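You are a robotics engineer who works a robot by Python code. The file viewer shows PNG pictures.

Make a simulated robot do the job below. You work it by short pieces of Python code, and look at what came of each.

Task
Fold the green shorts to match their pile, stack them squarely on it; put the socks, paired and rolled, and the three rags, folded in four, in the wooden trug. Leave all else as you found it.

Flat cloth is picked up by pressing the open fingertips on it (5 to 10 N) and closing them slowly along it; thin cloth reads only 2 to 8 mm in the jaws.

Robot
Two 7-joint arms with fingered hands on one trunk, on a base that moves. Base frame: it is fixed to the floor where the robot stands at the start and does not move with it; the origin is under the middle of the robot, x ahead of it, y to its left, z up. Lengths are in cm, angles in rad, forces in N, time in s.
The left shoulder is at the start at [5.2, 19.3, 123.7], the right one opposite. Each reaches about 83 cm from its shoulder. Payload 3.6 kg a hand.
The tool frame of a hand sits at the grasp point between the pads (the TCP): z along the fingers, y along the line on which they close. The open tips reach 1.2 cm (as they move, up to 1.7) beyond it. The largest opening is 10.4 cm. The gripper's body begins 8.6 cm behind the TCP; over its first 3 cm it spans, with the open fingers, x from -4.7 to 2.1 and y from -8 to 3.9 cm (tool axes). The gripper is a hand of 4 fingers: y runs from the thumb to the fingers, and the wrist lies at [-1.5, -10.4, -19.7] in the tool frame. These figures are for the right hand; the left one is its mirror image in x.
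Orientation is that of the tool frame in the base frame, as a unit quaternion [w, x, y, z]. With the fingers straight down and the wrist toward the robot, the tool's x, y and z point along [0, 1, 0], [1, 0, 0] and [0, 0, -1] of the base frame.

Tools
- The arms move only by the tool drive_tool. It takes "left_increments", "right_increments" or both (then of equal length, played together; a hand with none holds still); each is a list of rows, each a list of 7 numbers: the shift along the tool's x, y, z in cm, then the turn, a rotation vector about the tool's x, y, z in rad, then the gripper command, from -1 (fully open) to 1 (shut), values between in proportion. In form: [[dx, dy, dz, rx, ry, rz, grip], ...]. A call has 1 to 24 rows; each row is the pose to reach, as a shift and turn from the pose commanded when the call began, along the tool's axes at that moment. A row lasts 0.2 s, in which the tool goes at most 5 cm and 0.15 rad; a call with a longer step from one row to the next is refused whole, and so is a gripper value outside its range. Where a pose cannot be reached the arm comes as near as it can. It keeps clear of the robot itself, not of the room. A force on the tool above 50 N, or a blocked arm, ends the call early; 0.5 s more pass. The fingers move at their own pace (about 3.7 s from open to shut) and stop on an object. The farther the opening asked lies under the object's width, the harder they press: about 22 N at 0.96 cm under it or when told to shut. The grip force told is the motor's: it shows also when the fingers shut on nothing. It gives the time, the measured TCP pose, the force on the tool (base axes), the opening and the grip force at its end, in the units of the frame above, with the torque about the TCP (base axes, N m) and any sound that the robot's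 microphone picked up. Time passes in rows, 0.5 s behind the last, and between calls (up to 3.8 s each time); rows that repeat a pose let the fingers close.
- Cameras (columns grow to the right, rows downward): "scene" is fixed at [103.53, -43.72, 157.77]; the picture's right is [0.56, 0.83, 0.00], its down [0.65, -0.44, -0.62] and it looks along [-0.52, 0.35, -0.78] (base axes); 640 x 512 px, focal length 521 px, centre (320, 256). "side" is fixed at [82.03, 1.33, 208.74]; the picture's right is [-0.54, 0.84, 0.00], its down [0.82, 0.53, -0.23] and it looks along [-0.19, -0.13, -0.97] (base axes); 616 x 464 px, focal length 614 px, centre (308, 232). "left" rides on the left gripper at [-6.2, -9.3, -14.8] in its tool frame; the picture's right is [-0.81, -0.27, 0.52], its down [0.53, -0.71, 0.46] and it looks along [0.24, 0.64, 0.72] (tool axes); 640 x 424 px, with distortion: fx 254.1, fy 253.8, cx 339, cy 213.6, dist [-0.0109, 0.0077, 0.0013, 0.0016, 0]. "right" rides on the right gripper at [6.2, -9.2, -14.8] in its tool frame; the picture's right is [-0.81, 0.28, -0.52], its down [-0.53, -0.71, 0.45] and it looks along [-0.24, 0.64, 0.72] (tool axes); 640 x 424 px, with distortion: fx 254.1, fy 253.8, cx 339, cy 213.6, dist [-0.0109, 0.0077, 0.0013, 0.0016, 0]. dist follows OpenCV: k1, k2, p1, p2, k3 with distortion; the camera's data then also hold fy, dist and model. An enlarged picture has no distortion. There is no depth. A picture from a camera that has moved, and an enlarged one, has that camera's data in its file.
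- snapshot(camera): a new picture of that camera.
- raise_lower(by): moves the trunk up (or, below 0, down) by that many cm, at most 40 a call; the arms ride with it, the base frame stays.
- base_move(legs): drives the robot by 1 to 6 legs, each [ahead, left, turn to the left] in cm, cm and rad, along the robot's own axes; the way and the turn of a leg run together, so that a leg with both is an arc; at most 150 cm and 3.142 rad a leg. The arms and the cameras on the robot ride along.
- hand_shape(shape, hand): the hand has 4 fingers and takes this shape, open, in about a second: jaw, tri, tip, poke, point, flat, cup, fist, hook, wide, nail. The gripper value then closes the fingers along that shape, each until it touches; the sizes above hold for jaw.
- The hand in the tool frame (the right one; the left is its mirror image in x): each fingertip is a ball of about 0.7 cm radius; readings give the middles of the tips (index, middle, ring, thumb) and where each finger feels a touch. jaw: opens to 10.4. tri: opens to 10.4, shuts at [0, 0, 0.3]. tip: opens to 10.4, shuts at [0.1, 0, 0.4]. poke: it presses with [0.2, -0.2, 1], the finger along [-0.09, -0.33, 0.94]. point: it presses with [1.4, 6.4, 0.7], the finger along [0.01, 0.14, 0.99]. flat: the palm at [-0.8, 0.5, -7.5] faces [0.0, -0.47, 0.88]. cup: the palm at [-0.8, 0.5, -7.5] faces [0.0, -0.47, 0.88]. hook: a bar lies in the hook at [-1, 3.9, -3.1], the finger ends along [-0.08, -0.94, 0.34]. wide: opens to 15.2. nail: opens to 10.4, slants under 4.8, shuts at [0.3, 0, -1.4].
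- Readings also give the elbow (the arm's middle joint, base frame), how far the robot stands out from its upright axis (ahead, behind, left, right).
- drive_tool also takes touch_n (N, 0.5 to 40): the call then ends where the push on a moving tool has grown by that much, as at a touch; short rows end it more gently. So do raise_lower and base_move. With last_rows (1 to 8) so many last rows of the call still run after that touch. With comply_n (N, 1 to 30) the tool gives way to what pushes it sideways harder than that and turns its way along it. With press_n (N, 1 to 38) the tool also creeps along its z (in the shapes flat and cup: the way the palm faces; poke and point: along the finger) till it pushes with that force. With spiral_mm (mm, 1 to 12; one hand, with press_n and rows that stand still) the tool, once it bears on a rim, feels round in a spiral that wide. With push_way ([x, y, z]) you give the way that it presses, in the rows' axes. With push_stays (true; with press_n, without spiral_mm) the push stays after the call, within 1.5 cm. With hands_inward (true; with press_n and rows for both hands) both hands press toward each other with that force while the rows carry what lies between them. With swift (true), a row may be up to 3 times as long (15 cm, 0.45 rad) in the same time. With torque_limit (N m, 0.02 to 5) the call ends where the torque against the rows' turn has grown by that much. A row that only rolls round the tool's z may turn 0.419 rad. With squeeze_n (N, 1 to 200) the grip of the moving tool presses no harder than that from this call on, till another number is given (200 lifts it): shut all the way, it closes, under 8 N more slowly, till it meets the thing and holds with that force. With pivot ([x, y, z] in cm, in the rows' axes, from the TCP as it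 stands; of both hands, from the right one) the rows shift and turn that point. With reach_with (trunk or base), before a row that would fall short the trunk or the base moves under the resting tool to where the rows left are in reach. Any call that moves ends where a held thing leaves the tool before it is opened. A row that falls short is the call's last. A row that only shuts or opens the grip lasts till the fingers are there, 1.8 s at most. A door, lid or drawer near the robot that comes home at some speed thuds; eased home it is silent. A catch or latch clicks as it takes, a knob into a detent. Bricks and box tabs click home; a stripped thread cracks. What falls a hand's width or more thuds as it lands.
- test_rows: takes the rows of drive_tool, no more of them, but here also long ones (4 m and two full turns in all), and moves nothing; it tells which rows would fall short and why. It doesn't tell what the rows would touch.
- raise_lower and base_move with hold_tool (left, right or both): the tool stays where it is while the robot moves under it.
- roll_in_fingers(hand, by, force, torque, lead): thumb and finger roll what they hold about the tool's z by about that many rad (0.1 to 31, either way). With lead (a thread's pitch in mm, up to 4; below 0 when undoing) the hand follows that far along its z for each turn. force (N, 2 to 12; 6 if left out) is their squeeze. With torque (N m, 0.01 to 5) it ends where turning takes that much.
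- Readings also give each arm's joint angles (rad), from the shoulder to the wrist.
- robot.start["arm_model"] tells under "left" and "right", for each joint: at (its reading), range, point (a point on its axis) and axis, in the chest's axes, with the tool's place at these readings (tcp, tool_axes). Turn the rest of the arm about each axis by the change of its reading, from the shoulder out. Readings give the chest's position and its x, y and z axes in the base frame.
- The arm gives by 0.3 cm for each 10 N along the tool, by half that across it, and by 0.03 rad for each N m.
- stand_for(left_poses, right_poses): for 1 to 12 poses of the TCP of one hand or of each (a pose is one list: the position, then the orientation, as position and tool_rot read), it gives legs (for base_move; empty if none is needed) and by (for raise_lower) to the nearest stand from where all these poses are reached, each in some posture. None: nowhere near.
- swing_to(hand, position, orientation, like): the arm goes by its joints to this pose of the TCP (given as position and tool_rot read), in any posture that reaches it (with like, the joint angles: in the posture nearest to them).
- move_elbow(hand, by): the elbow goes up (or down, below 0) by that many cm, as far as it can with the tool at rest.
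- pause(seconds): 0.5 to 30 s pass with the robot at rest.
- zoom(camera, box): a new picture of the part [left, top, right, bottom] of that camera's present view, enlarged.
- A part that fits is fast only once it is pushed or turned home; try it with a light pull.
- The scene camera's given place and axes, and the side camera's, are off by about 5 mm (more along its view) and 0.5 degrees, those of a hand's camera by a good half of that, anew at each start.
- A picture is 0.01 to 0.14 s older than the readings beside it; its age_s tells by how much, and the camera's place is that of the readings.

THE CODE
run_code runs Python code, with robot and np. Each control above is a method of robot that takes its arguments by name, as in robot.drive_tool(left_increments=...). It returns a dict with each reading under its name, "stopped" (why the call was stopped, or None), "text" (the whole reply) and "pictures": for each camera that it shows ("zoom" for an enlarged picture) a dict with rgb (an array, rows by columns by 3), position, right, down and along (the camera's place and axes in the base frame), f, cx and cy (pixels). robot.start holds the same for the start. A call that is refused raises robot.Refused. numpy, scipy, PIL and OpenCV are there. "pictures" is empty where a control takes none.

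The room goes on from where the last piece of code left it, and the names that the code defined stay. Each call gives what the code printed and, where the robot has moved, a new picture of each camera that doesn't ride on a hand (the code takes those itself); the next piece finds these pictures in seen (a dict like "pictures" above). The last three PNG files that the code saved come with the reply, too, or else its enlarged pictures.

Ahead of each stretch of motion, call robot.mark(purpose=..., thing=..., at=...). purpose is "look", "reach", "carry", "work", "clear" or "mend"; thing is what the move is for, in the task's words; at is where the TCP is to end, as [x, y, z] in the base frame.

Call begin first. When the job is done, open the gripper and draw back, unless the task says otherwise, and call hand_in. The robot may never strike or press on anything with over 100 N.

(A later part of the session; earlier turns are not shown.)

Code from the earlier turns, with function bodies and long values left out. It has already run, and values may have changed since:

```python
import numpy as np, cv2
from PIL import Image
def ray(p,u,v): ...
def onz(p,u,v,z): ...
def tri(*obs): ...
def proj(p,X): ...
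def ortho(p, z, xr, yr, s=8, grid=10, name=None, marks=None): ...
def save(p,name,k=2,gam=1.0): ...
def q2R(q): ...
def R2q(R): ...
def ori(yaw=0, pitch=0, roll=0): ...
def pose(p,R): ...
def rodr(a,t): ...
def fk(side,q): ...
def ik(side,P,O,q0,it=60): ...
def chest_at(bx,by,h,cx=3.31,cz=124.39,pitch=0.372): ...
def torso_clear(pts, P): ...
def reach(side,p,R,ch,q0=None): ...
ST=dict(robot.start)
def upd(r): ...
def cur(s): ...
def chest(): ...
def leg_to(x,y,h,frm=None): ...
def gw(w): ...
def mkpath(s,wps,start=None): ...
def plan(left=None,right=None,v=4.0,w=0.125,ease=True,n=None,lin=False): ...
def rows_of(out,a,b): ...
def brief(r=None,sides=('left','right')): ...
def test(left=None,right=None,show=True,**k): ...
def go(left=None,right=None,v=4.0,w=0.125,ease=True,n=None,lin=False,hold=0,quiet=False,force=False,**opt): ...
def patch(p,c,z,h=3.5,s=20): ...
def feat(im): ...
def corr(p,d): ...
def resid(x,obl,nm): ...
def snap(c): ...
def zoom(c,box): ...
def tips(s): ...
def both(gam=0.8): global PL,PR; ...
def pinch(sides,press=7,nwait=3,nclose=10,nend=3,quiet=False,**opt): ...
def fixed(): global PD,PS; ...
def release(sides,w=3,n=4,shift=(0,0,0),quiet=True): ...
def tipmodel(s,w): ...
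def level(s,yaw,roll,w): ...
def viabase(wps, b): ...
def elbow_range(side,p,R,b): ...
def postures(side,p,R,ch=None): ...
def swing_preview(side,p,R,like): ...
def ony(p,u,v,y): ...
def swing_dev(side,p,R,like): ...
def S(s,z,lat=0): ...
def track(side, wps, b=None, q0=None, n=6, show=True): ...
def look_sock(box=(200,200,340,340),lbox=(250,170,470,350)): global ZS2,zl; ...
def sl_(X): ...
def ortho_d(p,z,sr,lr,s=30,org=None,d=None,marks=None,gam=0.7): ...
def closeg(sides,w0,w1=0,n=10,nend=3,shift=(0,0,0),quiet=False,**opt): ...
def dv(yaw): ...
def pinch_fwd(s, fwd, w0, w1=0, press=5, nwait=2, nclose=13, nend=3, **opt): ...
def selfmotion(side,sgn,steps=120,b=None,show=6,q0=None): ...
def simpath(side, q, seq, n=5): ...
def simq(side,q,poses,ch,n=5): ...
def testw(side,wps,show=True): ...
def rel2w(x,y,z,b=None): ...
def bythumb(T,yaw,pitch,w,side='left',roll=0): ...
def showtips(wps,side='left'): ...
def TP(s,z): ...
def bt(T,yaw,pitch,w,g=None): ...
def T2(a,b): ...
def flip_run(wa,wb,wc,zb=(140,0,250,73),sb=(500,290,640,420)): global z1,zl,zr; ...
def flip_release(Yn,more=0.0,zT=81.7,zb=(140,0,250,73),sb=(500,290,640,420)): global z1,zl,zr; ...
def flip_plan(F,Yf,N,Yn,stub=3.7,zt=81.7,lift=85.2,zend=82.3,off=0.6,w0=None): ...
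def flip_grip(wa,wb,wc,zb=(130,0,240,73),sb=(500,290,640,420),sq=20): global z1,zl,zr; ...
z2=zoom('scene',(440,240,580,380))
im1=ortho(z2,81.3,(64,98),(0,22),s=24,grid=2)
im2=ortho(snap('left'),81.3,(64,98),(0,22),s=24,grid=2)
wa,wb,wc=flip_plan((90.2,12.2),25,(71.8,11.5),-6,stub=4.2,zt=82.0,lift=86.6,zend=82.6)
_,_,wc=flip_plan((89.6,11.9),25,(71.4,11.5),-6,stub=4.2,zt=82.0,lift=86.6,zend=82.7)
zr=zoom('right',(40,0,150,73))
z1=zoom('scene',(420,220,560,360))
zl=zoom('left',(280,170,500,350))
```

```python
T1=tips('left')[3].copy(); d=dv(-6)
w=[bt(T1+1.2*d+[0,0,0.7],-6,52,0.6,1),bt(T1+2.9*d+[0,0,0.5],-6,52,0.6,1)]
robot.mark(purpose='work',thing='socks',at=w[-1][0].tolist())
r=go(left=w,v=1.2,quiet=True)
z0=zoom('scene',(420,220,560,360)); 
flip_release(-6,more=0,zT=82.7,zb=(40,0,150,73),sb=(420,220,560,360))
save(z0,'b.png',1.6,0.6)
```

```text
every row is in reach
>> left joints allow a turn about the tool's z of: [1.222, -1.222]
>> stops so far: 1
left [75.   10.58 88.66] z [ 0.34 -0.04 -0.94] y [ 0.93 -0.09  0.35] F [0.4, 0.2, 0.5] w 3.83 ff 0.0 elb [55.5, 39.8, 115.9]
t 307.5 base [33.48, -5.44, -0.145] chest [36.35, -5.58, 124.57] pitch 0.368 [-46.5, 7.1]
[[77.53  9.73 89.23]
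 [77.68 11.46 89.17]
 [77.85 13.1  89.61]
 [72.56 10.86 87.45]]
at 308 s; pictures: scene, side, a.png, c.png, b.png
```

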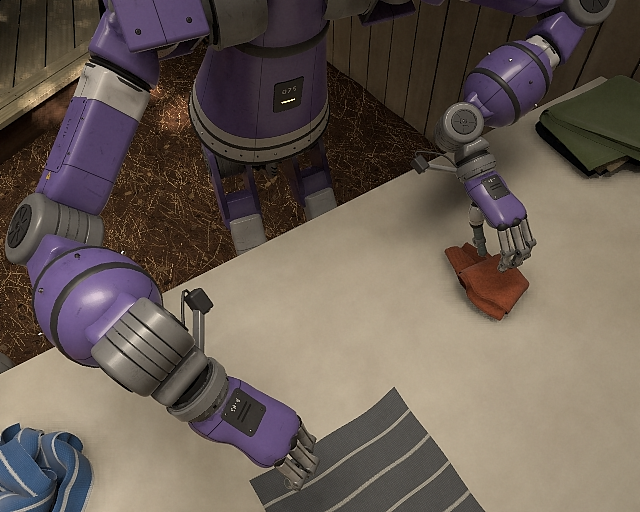

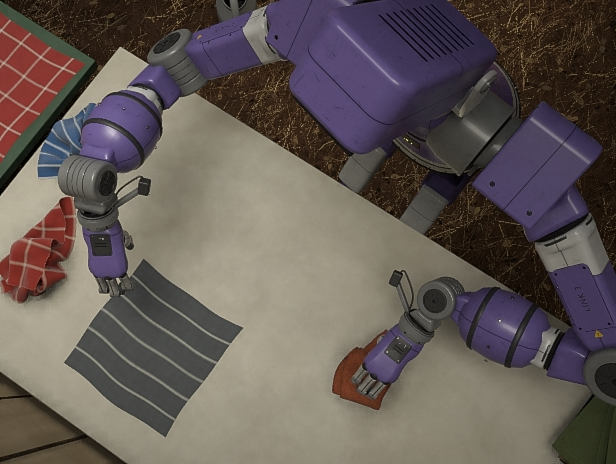

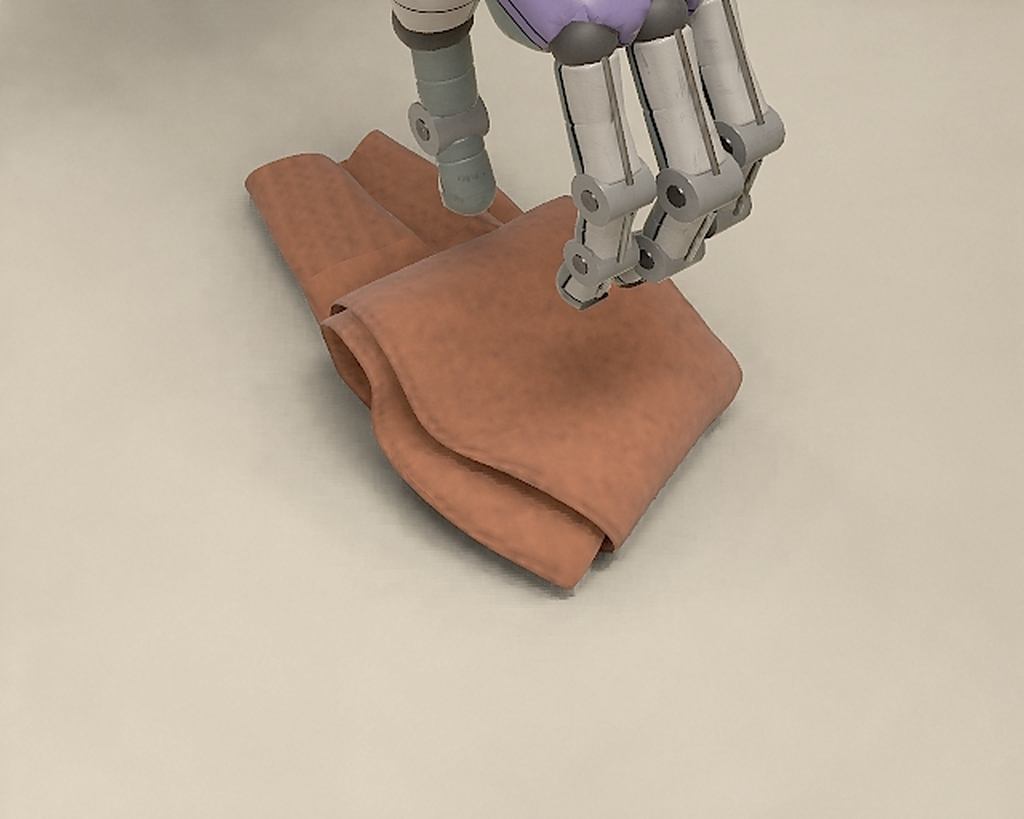

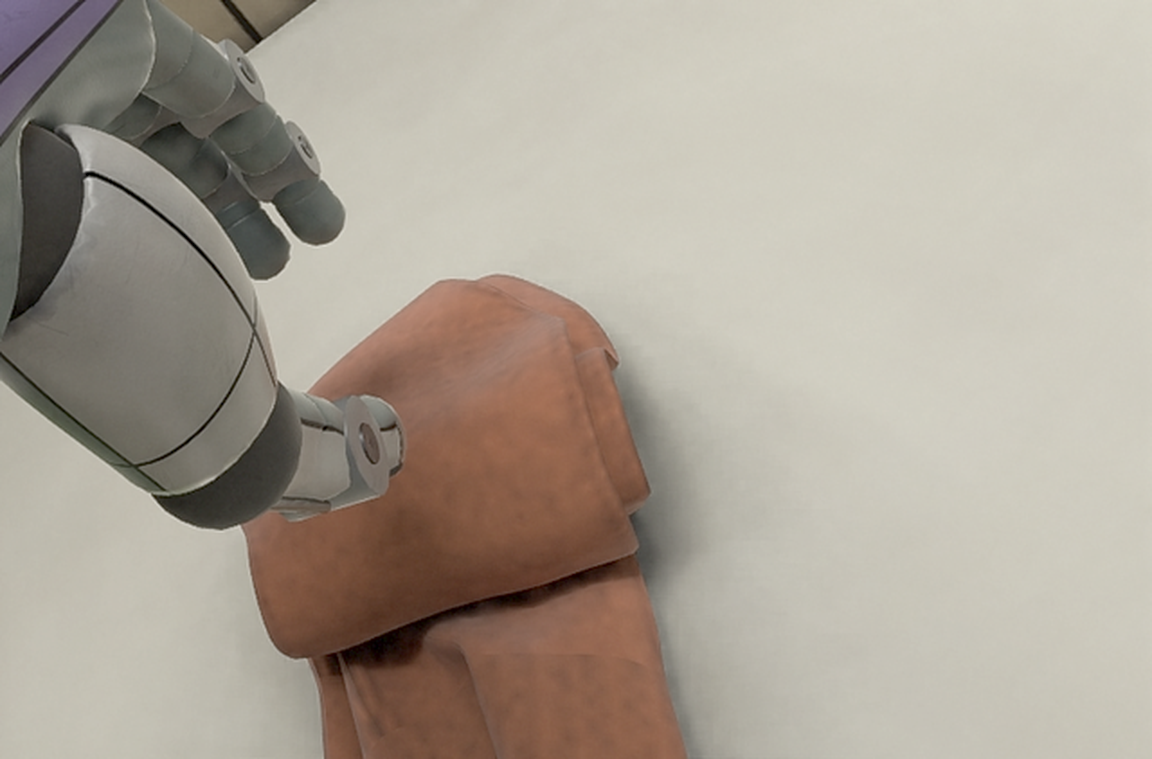

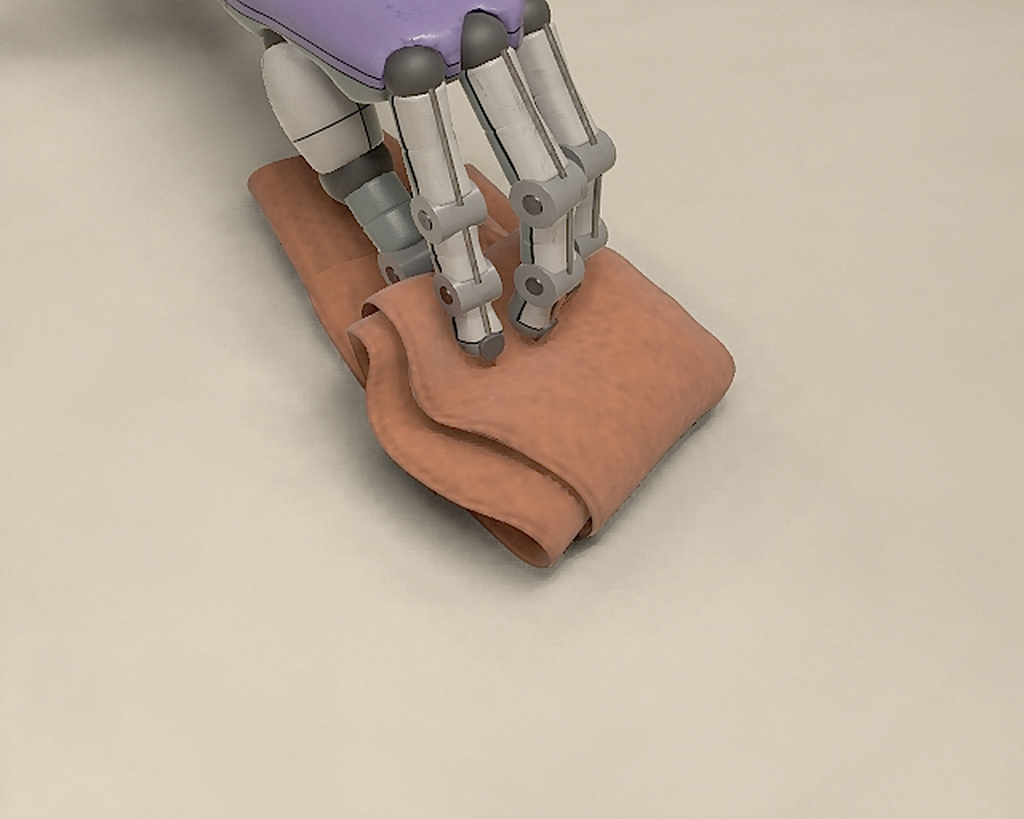

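```python
z3=zoom('side',(320,320,410,420))
im1=ortho(z1,81.5,(62,88),(0,22),s=22,grid=2); im2=ortho(snap('left'),81.5,(62,88),(0,22),s=22,grid=2); im3=ortho(z3,81.5,(62,88),(0,22),s=22,grid=2); Image.fromarray(np.hstack([im1,im2,im3])).save('c.png')
print(tri((z1,335/1.6,310/1.6),(zl,636/1.8,550/1.8)),tri((z1,410/1.6,400/1.6),(zl,562/1.8,322/1.8)))
```

```text
(array([71.27,  8.15, 81.92]), [0.19, 0.19]) (array([75.75,  6.6 , 83.73]), [0.04, 0.04])
at 308 s; pictures: c.png
```

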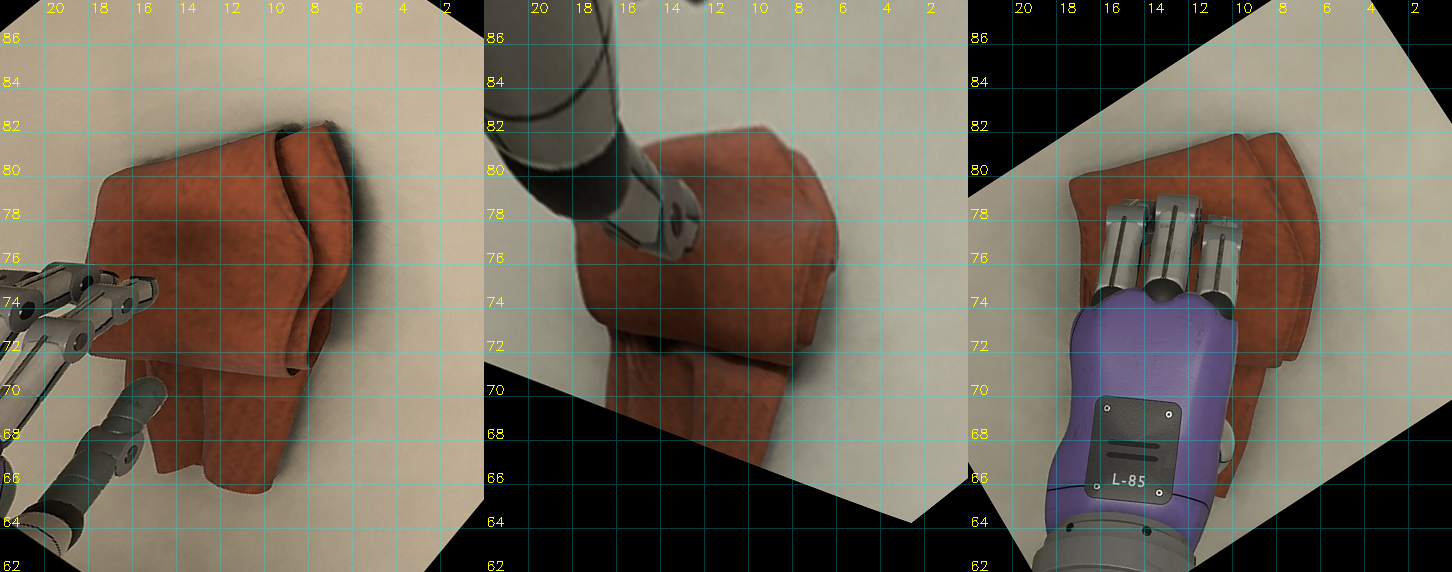

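```python
wa,wb,wc=flip_plan((81.0,12.5),10,(66.0,13.2),-16,stub=4.6,zt=82.25,lift=87.3,zend=82.6)
rel=[bt((63,14,82.5),-16,50,3.6),bt((65,13.5,87),-16,20,5)]
showtips(wa+wb+wc); track('left',wa+wb+wc+rel); testw('left',wa+wb+wc+rel)
p,R=cur('left')
for B in [(26,-5,-0.145),(24,0,-0.1),(22,3,0.0)]:
    print(B,end=' '); testw('left',viabase([(p,R)]+wa+wb+wc+rel,B))
```

```text
tcp [79.3 11.4 86. ] mid [82.5 12.9 85.5] thumb [76.  11.  85.8]
tcp [79.7 11.7 81.8] mid [82.5 13.3 80.8] thumb [76.6 11.1 82.2]
tcp [78.6 11.5 81.9] mid [80.3 12.9 80.8] thumb [76.6 11.1 82.2]
tcp [77.9 11.3 82.1] mid [78.3 12.5 81.4] thumb [77.1 11.2 82. ]
tcp [76.7 11.4 87. ] mid [77.3 12.6 86.7] thumb [76.  11.3 86.6]
tcp [73.4 11.7 88.2] mid [74.2 12.8 88.3] thumb [72.9 11.7 87.6]
tcp [69.7 12.1 84.6] mid [70.6 13.1 84.9] thumb [69.4 12.1 83.9]
tcp [66.4 12.5 83.8] mid [67.4 13.3 84.1] thumb [66.1 12.5 83. ]
[79. 11. 86.] err 0.0 [ 1.55  1.08 -1.77  2.16  0.43 -1.22  1.67] elb [ 60.  37. 117.] marg 0.36
[80. 12. 82.] err 0.0 [ 1.53  1.01 -1.78  1.96  0.64 -1.13  1.59] elb [ 62.  35. 116.] marg 0.55
[79. 11. 82.] err 0.0 [ 1.56  1.   -1.77  1.93  0.8  -1.12  1.5 ] elb [ 62.  35. 116.] marg 0.59
[78. 11. 82.] err 0.0 [ 1.57  1.   -1.77  1.93  0.86 -1.13  1.47] elb [ 62.  35. 116.] marg 0.58
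[77. 11. 87.] err 0.0 [ 1.49  1.12 -1.82  2.31  0.19 -1.35  1.81] elb [ 59.  38. 116.] marg 0.2
[73. 12. 88.] err 0.0 [ 1.24  1.13 -2.01  2.37 -0.7  -1.55  2.  ] elb [ 56.  39. 113.] marg 0.14
[70. 12. 85.] err 0.0 [ 1.04  1.05 -2.15  2.09 -1.22 -1.66  2.22] elb [ 54.  37. 109.] marg 0.35
[66. 12. 84.] err 0.0 [ 1.01  1.07 -2.23  2.01 -1.42 -1.66  2.31] elb [ 53.  38. 109.] marg 0.33
[64. 14. 85.] err 0.0 [ 1.    1.13 -2.27  2.08 -1.45 -1.65  2.29] elb [ 52.  39. 110.] marg 0.3
[68. 13. 88.] err 1.0 [ 1.41  1.43 -2.19  2.47 -0.69 -1.03  1.91] elb [ 50.  43. 119.] marg 0.04
every row is in reach
(26, -5, -0.145) every row is in reach
(24, 0, -0.1) every row is in reach
(22, 3, 0.0) every row is in reach
at 308 s; pictures: scene, side
```

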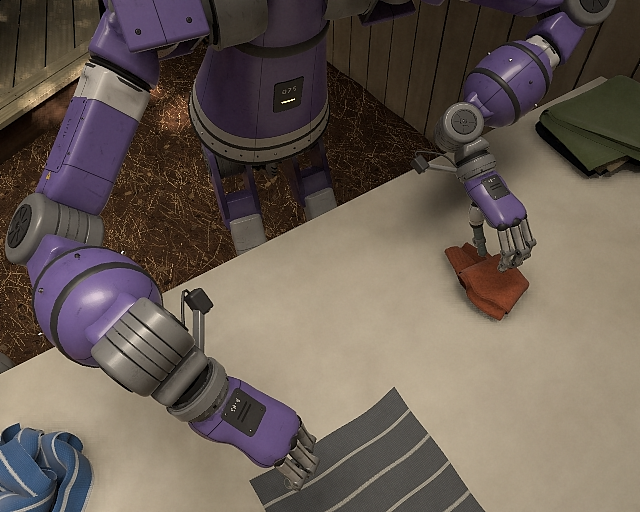

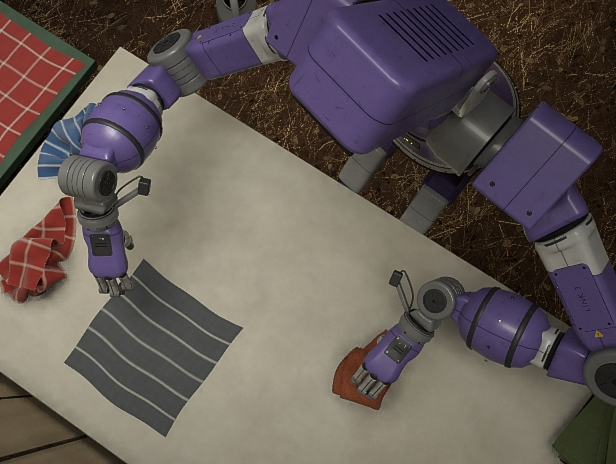

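```python
flip_grip(wa,wb,wc,zb=(40,0,150,73),sb=(420,220,560,360))
z0=z1
r=go(left=wc,v=2.0); print(tips('left'),ST['left_joint angles'])
z1=zoom('scene',(400,200,520,320)); save(z1,'c.png',1.6,0.6); save(z0,'b.png',1.6,0.6)
zl=zoom('left',(280,170,500,350)); save(zl,'a.png',1.8,0.5)
```

```text
every row is in reach
F [-0.1, 0.4, 4.4]
F [1.0, 0.6, 3.7] 1.21 20.6 [[79.13 11.03 81.27]
 [78.8  12.54 81.33]
 [78.28 14.13 81.59]
 [77.49 11.13 82.23]]
>> left joints allow a turn about the tool's z of: [1.745, -3.316]
>> stops so far: 1
left [66.24 12.56 83.68] z [ 0.76 -0.22 -0.62] y [ 0.59 -0.17  0.79] F [0.7, 0.1, 0.0] w 0.4 ff 20.1 elb [51.8, 38.6, 109.0]
t 316.5 base [33.48, -5.44, -0.145] chest [36.38, -5.59, 124.49] pitch 0.37 [-46.5, 7.1]
[[67.05 11.44 84.31]
 [67.56 13.37 84.21]
 [67.32 15.08 83.93]
 [65.9  12.34 83.21]] [0.911, 1.101, -2.112, 2.012, -1.459, -1.599, 2.297]
at 318 s; pictures: scene, side, c.png, b.png, a.png
```

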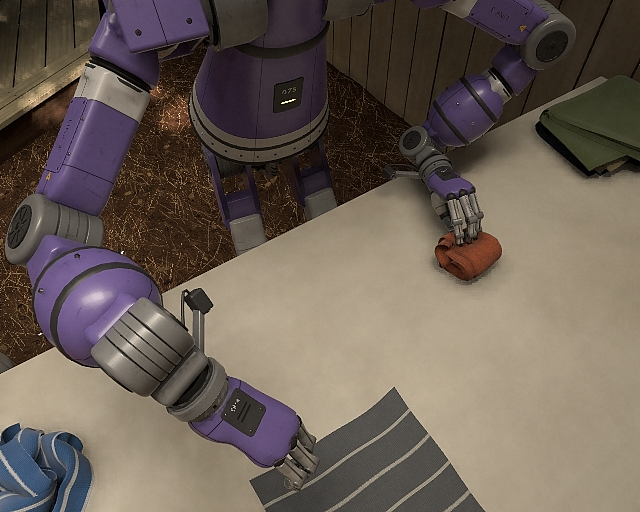

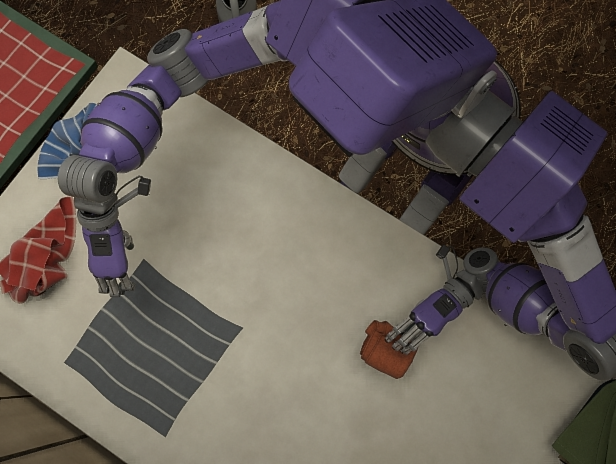

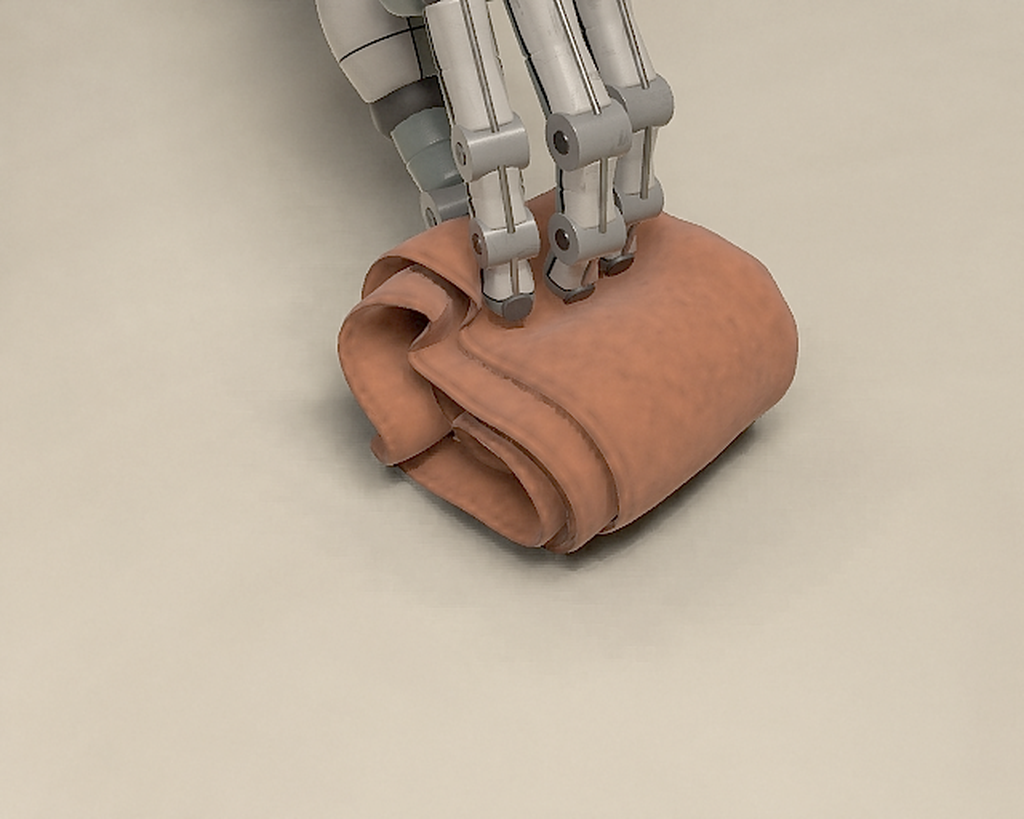

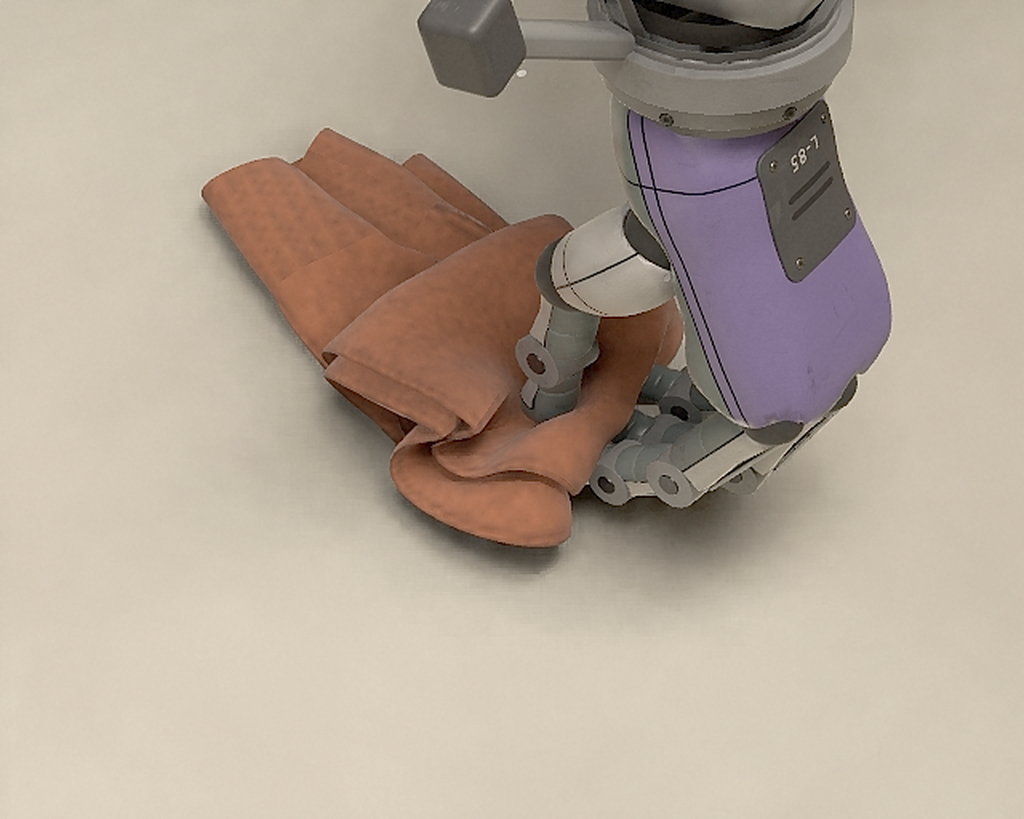

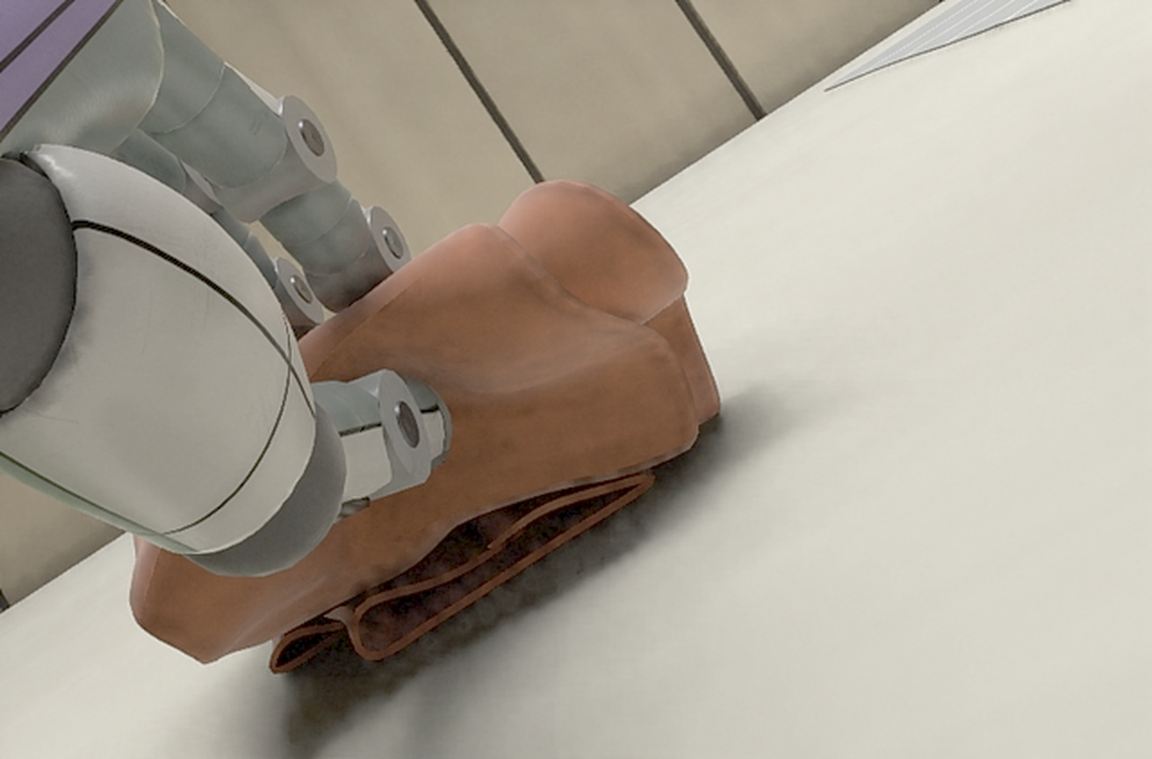

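```python
Yn=-16; d=dv(Yn); T1=tips('left')[3].copy()-1.0*d; T1[2]=82.3
wc=[bt(T1+[0,0,0.3],Yn,52,0.6,1),bt(T1,Yn,52,1.6),bt(T1-0.5*d+[0,0,-0.3],Yn,52,3.2),bt(T1-2.3*d+[0,0,-0.4],Yn,50,5.0),bt(T1-3.0*d+[0,0,1.4],Yn,38,7.0),bt(T1-2.5*d+[0,0,3.6],Yn,24,8.8)]
track('left',wc); assert testw('left',wc)
robot.mark(purpose='clear',thing='socks',at=wc[-1][0].tolist())
r=go(left=wc,n=17); print(tips('left'))
z1=zoom('scene',(405,205,525,325)); save(z1,'a.png',1.6,0.6)
zl=zoom('left',(280,170,560,400)); save(zl,'c.png',1.8,0.6)
z3=zoom('side',(340,300,440,400)); save(z3,'b.png',1.6,0.6)
```

```text
[65. 13. 84.] err 0.0 [ 0.89  1.09 -2.12  2.01 -1.47 -1.62  2.29] elb [ 52.  39. 109.] marg 0.38
[66. 12. 84.] err 0.0 [ 0.9   1.09 -2.12  2.02 -1.46 -1.62  2.29] elb [ 52.  39. 109.] marg 0.39
[66. 12. 84.] err 0.0 [ 0.9   1.1  -2.12  2.03 -1.47 -1.61  2.28] elb [ 52.  39. 109.] marg 0.39
[65. 13. 85.] err 0.0 [ 0.9   1.14 -2.13  2.08 -1.47 -1.6   2.26] elb [ 51.  39. 110.] marg 0.41
[65. 13. 86.] err 0.0 [ 1.01  1.29 -2.13  2.32 -1.26 -1.38  2.14] elb [ 50.  41. 114.] marg 0.19
[67. 12. 88.] err 0.7 [ 1.2   1.4  -2.06  2.47 -0.84 -1.12  1.95] elb [ 50.  43. 118.] marg 0.04
every row is in reach
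>> left joints allow a turn about the tool's z of: [0.873, 0.0]
>> stops so far: 1
left [67.   11.95 88.22] z [ 0.39 -0.11 -0.91] y [ 0.88 -0.25  0.41] F [-0.1, -0.1, -0.2] w 9.04 ff 0.1 elb [49.8, 42.6, 117.5]
t 325.3 base [33.48, -5.44, -0.145] chest [36.38, -5.59, 124.49] pitch 0.37 [-46.5, 7.1]
[[71.43 10.09 89.98]
 [71.96 11.75 89.91]
 [72.24 13.44 90.23]
 [62.61 13.18 85.75]]
at 325 s; pictures: scene, side, a.png, c.png, b.png
```

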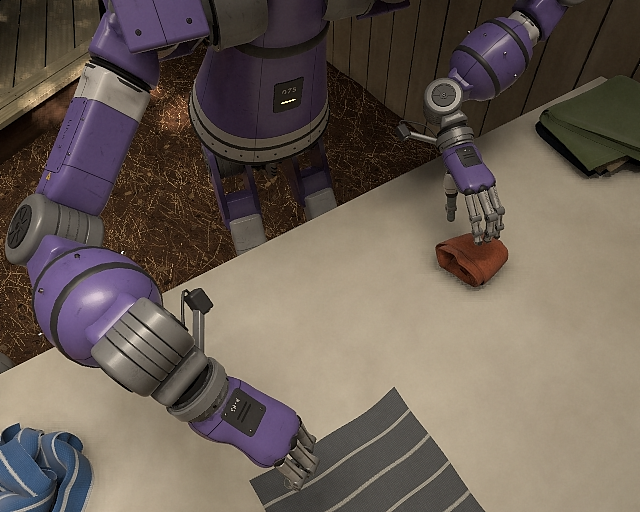

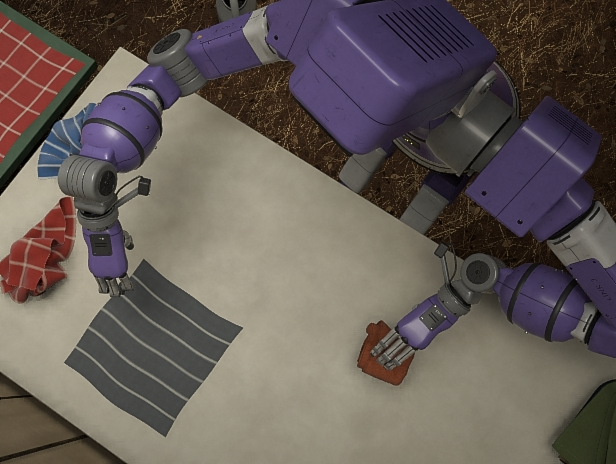

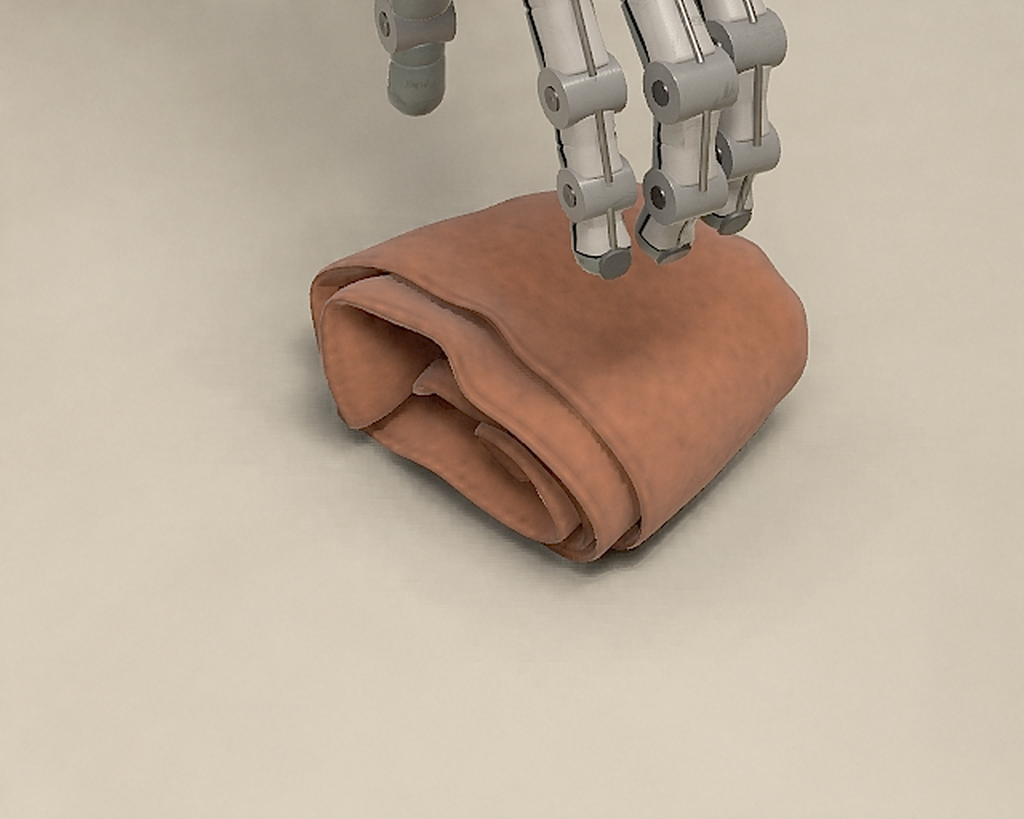

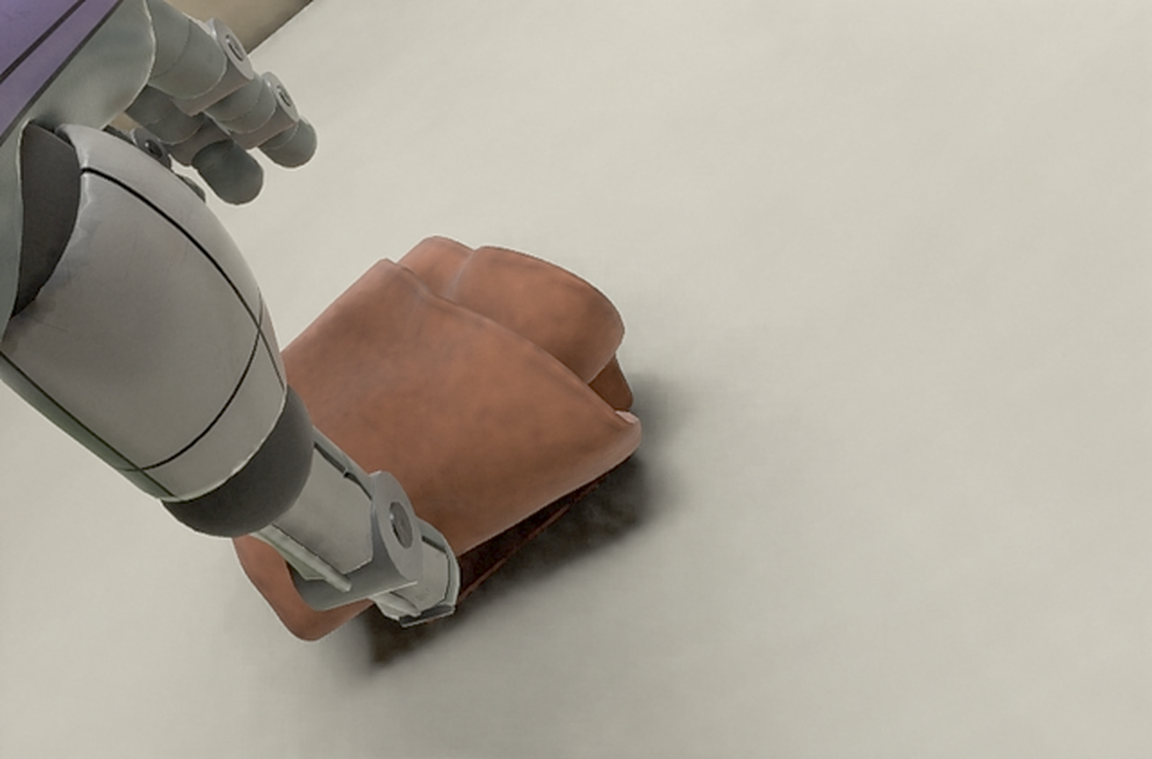

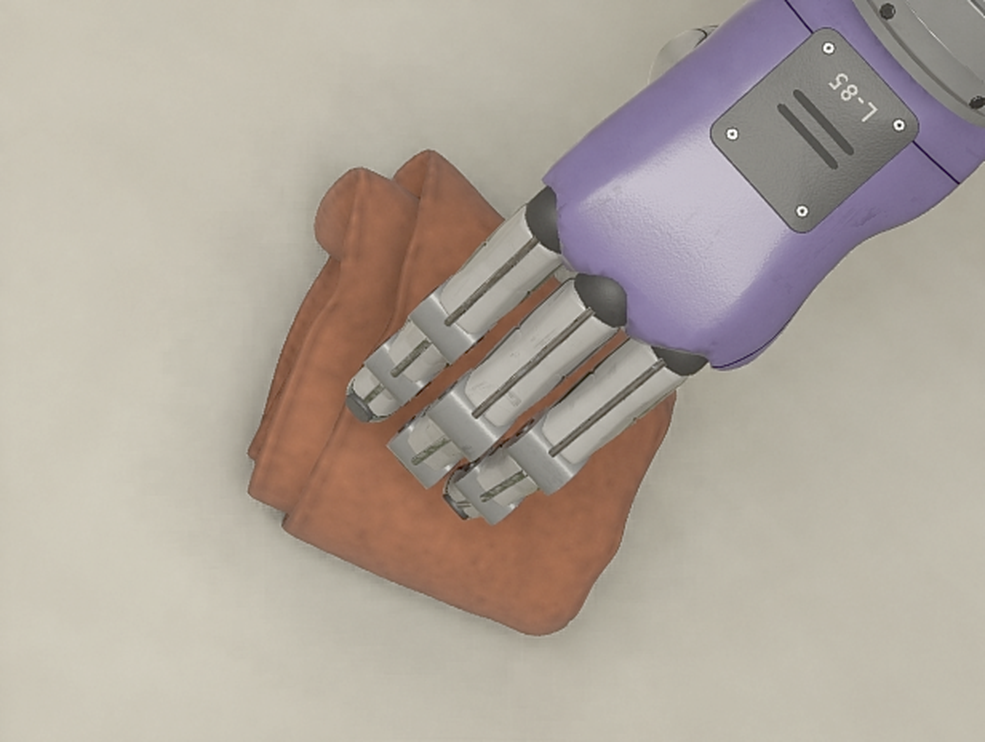

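```python
im1=ortho(z1,82.0,(58,82),(2,24),s=22,grid=2); im2=ortho(snap('left'),82.0,(58,82),(2,24),s=22,grid=2); im3=ortho(z3,82.0,(58,82),(2,24),s=22,grid=2); Image.fromarray(np.hstack([im1,im2,im3])).save('c.png')
print(tri((z1,315/1.6,285/1.6),(z3,430/1.6,152/1.6)),tri((z1,480/1.6,312/1.6),(z3,395/1.6,330/1.6)),tri((z1,640/1.6,530/1.6),(z3,285/1.6,520/1.6)))
print([onz(zl,u/1.8,v/1.8,80.4).round(1) for u,v in [(600,485),(460,598)]])
pl=snap('left'); save(pl,'a.png',2,0.7)
```

```text
(array([64.56,  8.59, 82.41]), [0.05, 0.05]) (array([69.19, 10.  , 84.83]), [0.23, 0.23]) (array([75.11, 10.54, 81.66]), [0.09, 0.09])
[array([65.6,  9.6, 80.4]), array([65.7, 13.9, 80.4])]
at 325 s; pictures: c.png, a.png
```

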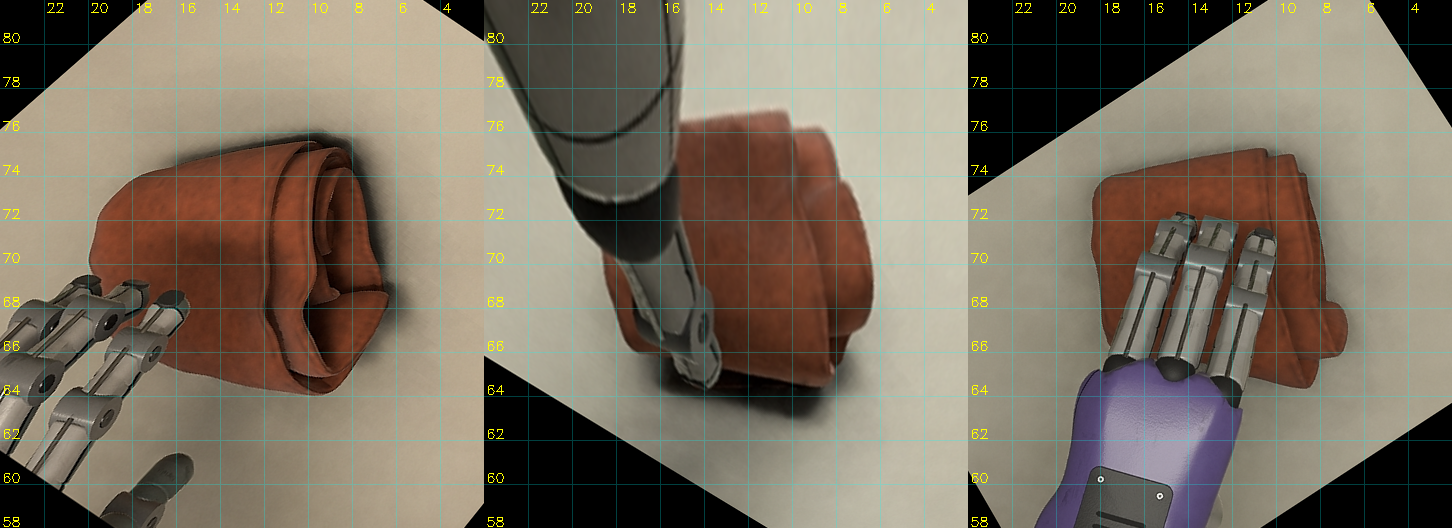

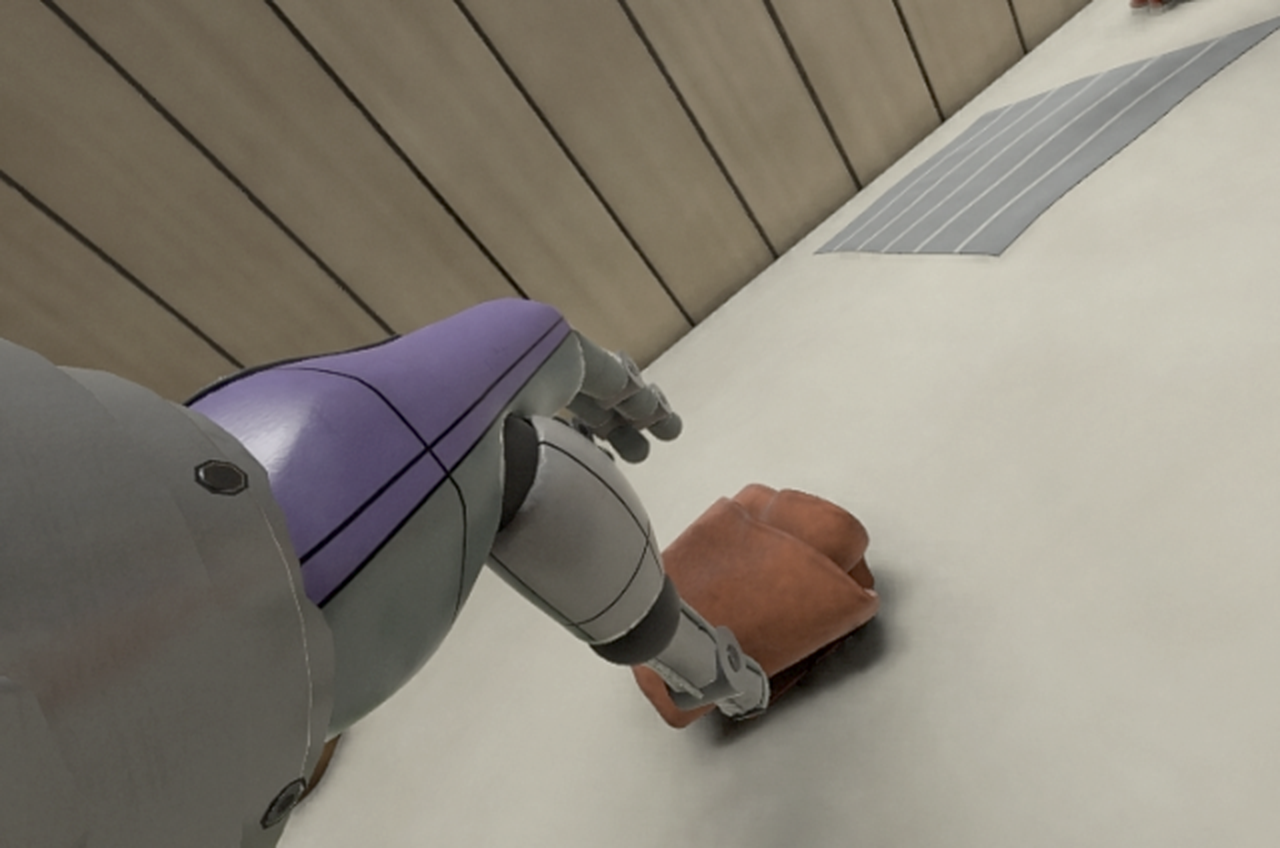

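```python
both(1.0); fixed()
print(cur('left'),cur('right'))
```

```text
(array([67.  , 11.95, 88.22]), Rotation.from_matrix(array([[ 0.27023866,  0.87990138,  0.39082558],
                            [ 0.96278419, -0.24519731, -0.11368769],
                            [-0.00420458,  0.40700349, -0.91341692]]))) (array([ 83.29, -37.25,  95.32]), Rotation.from_matrix(array([[-5.59918172e-01,  8.28543848e-01,  2.59489524e-03],
                            [ 8.28535845e-01,  5.59924174e-01, -3.64325692e-03],
                            [-4.47154268e-03,  1.10037963e-04, -9.99989997e-01]])))
at 325 s; pictures: a.png, b.png
```

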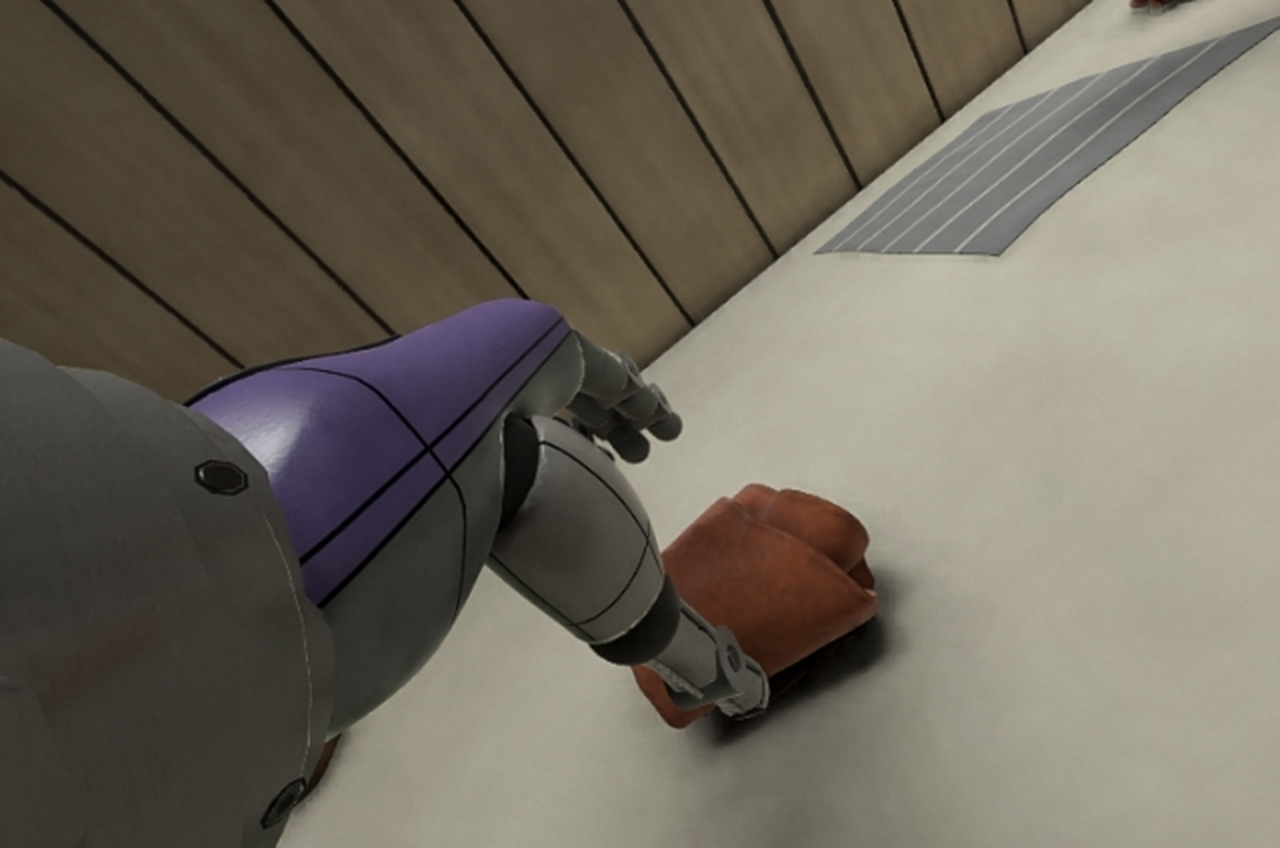

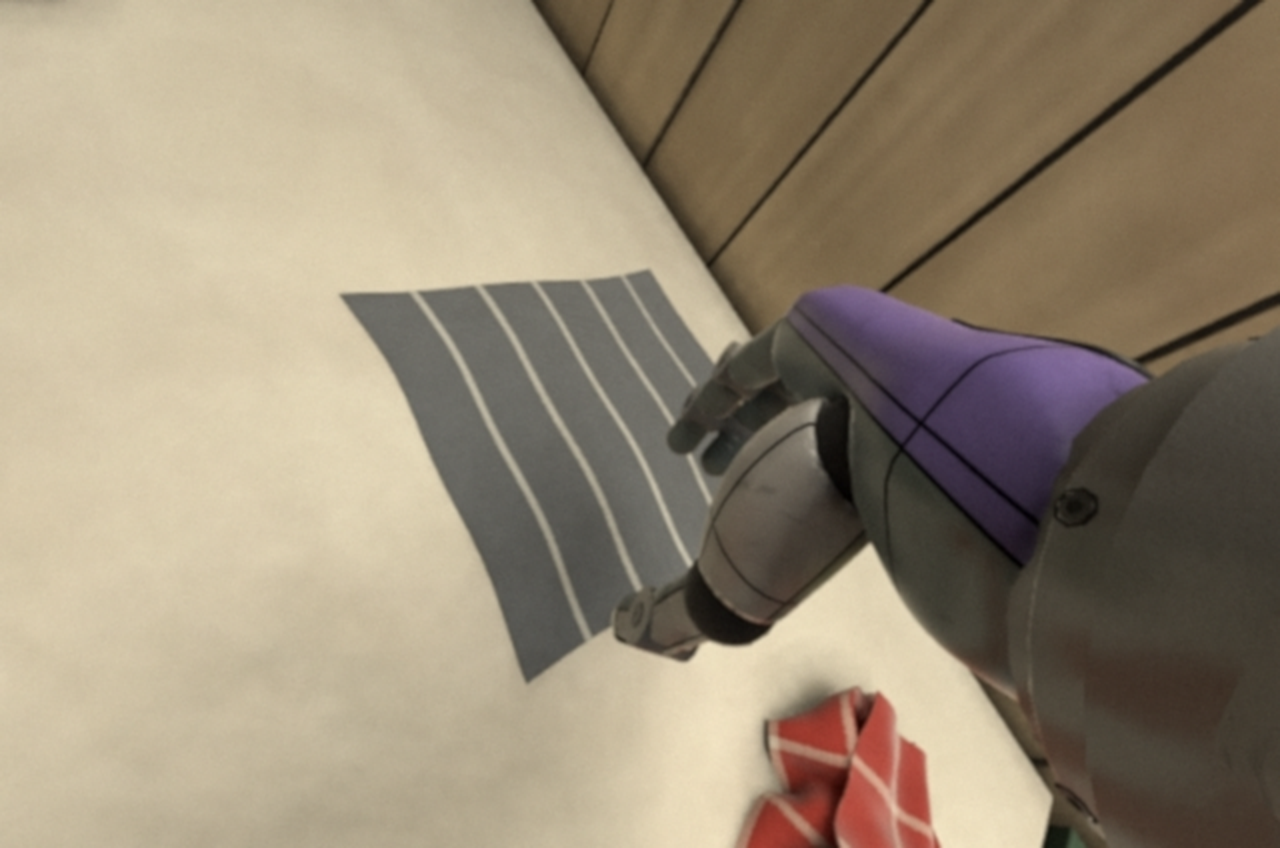

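```python
u,v,_=proj(PS,np.array([70,13,83.]));print(u,v)
Z1=zoom('scene',[int(u-55),int(v-44),int(u+55),int(v+44)]);save(Z1,'a.png',1.5,0.7)
u,v,_=proj(PD,np.array([70,13,83.]));print(u,v)
Z2=zoom('side',[int(u-60),int(v-45),int(u+60),int(v+45)]);save(Z2,'b.png',1.5,0.7)
Z3=zoom('left',[290,220,470,380]);save(Z3,'c.png',1.5,0.6)
print(ST['left_joint angles'],tips('left'))
```

```text
474.574079429415 253.1757694237968
386.46538532875417 355.4456767537323
[1.155, 1.41, -1.998, 2.508, -0.791, -1.134, 1.901] [[71.43 10.09 89.98]
 [71.96 11.75 89.91]
 [72.24 13.44 90.23]
 [62.61 13.18 85.75]]
at 325 s; pictures: a.png, b.png, c.png
```

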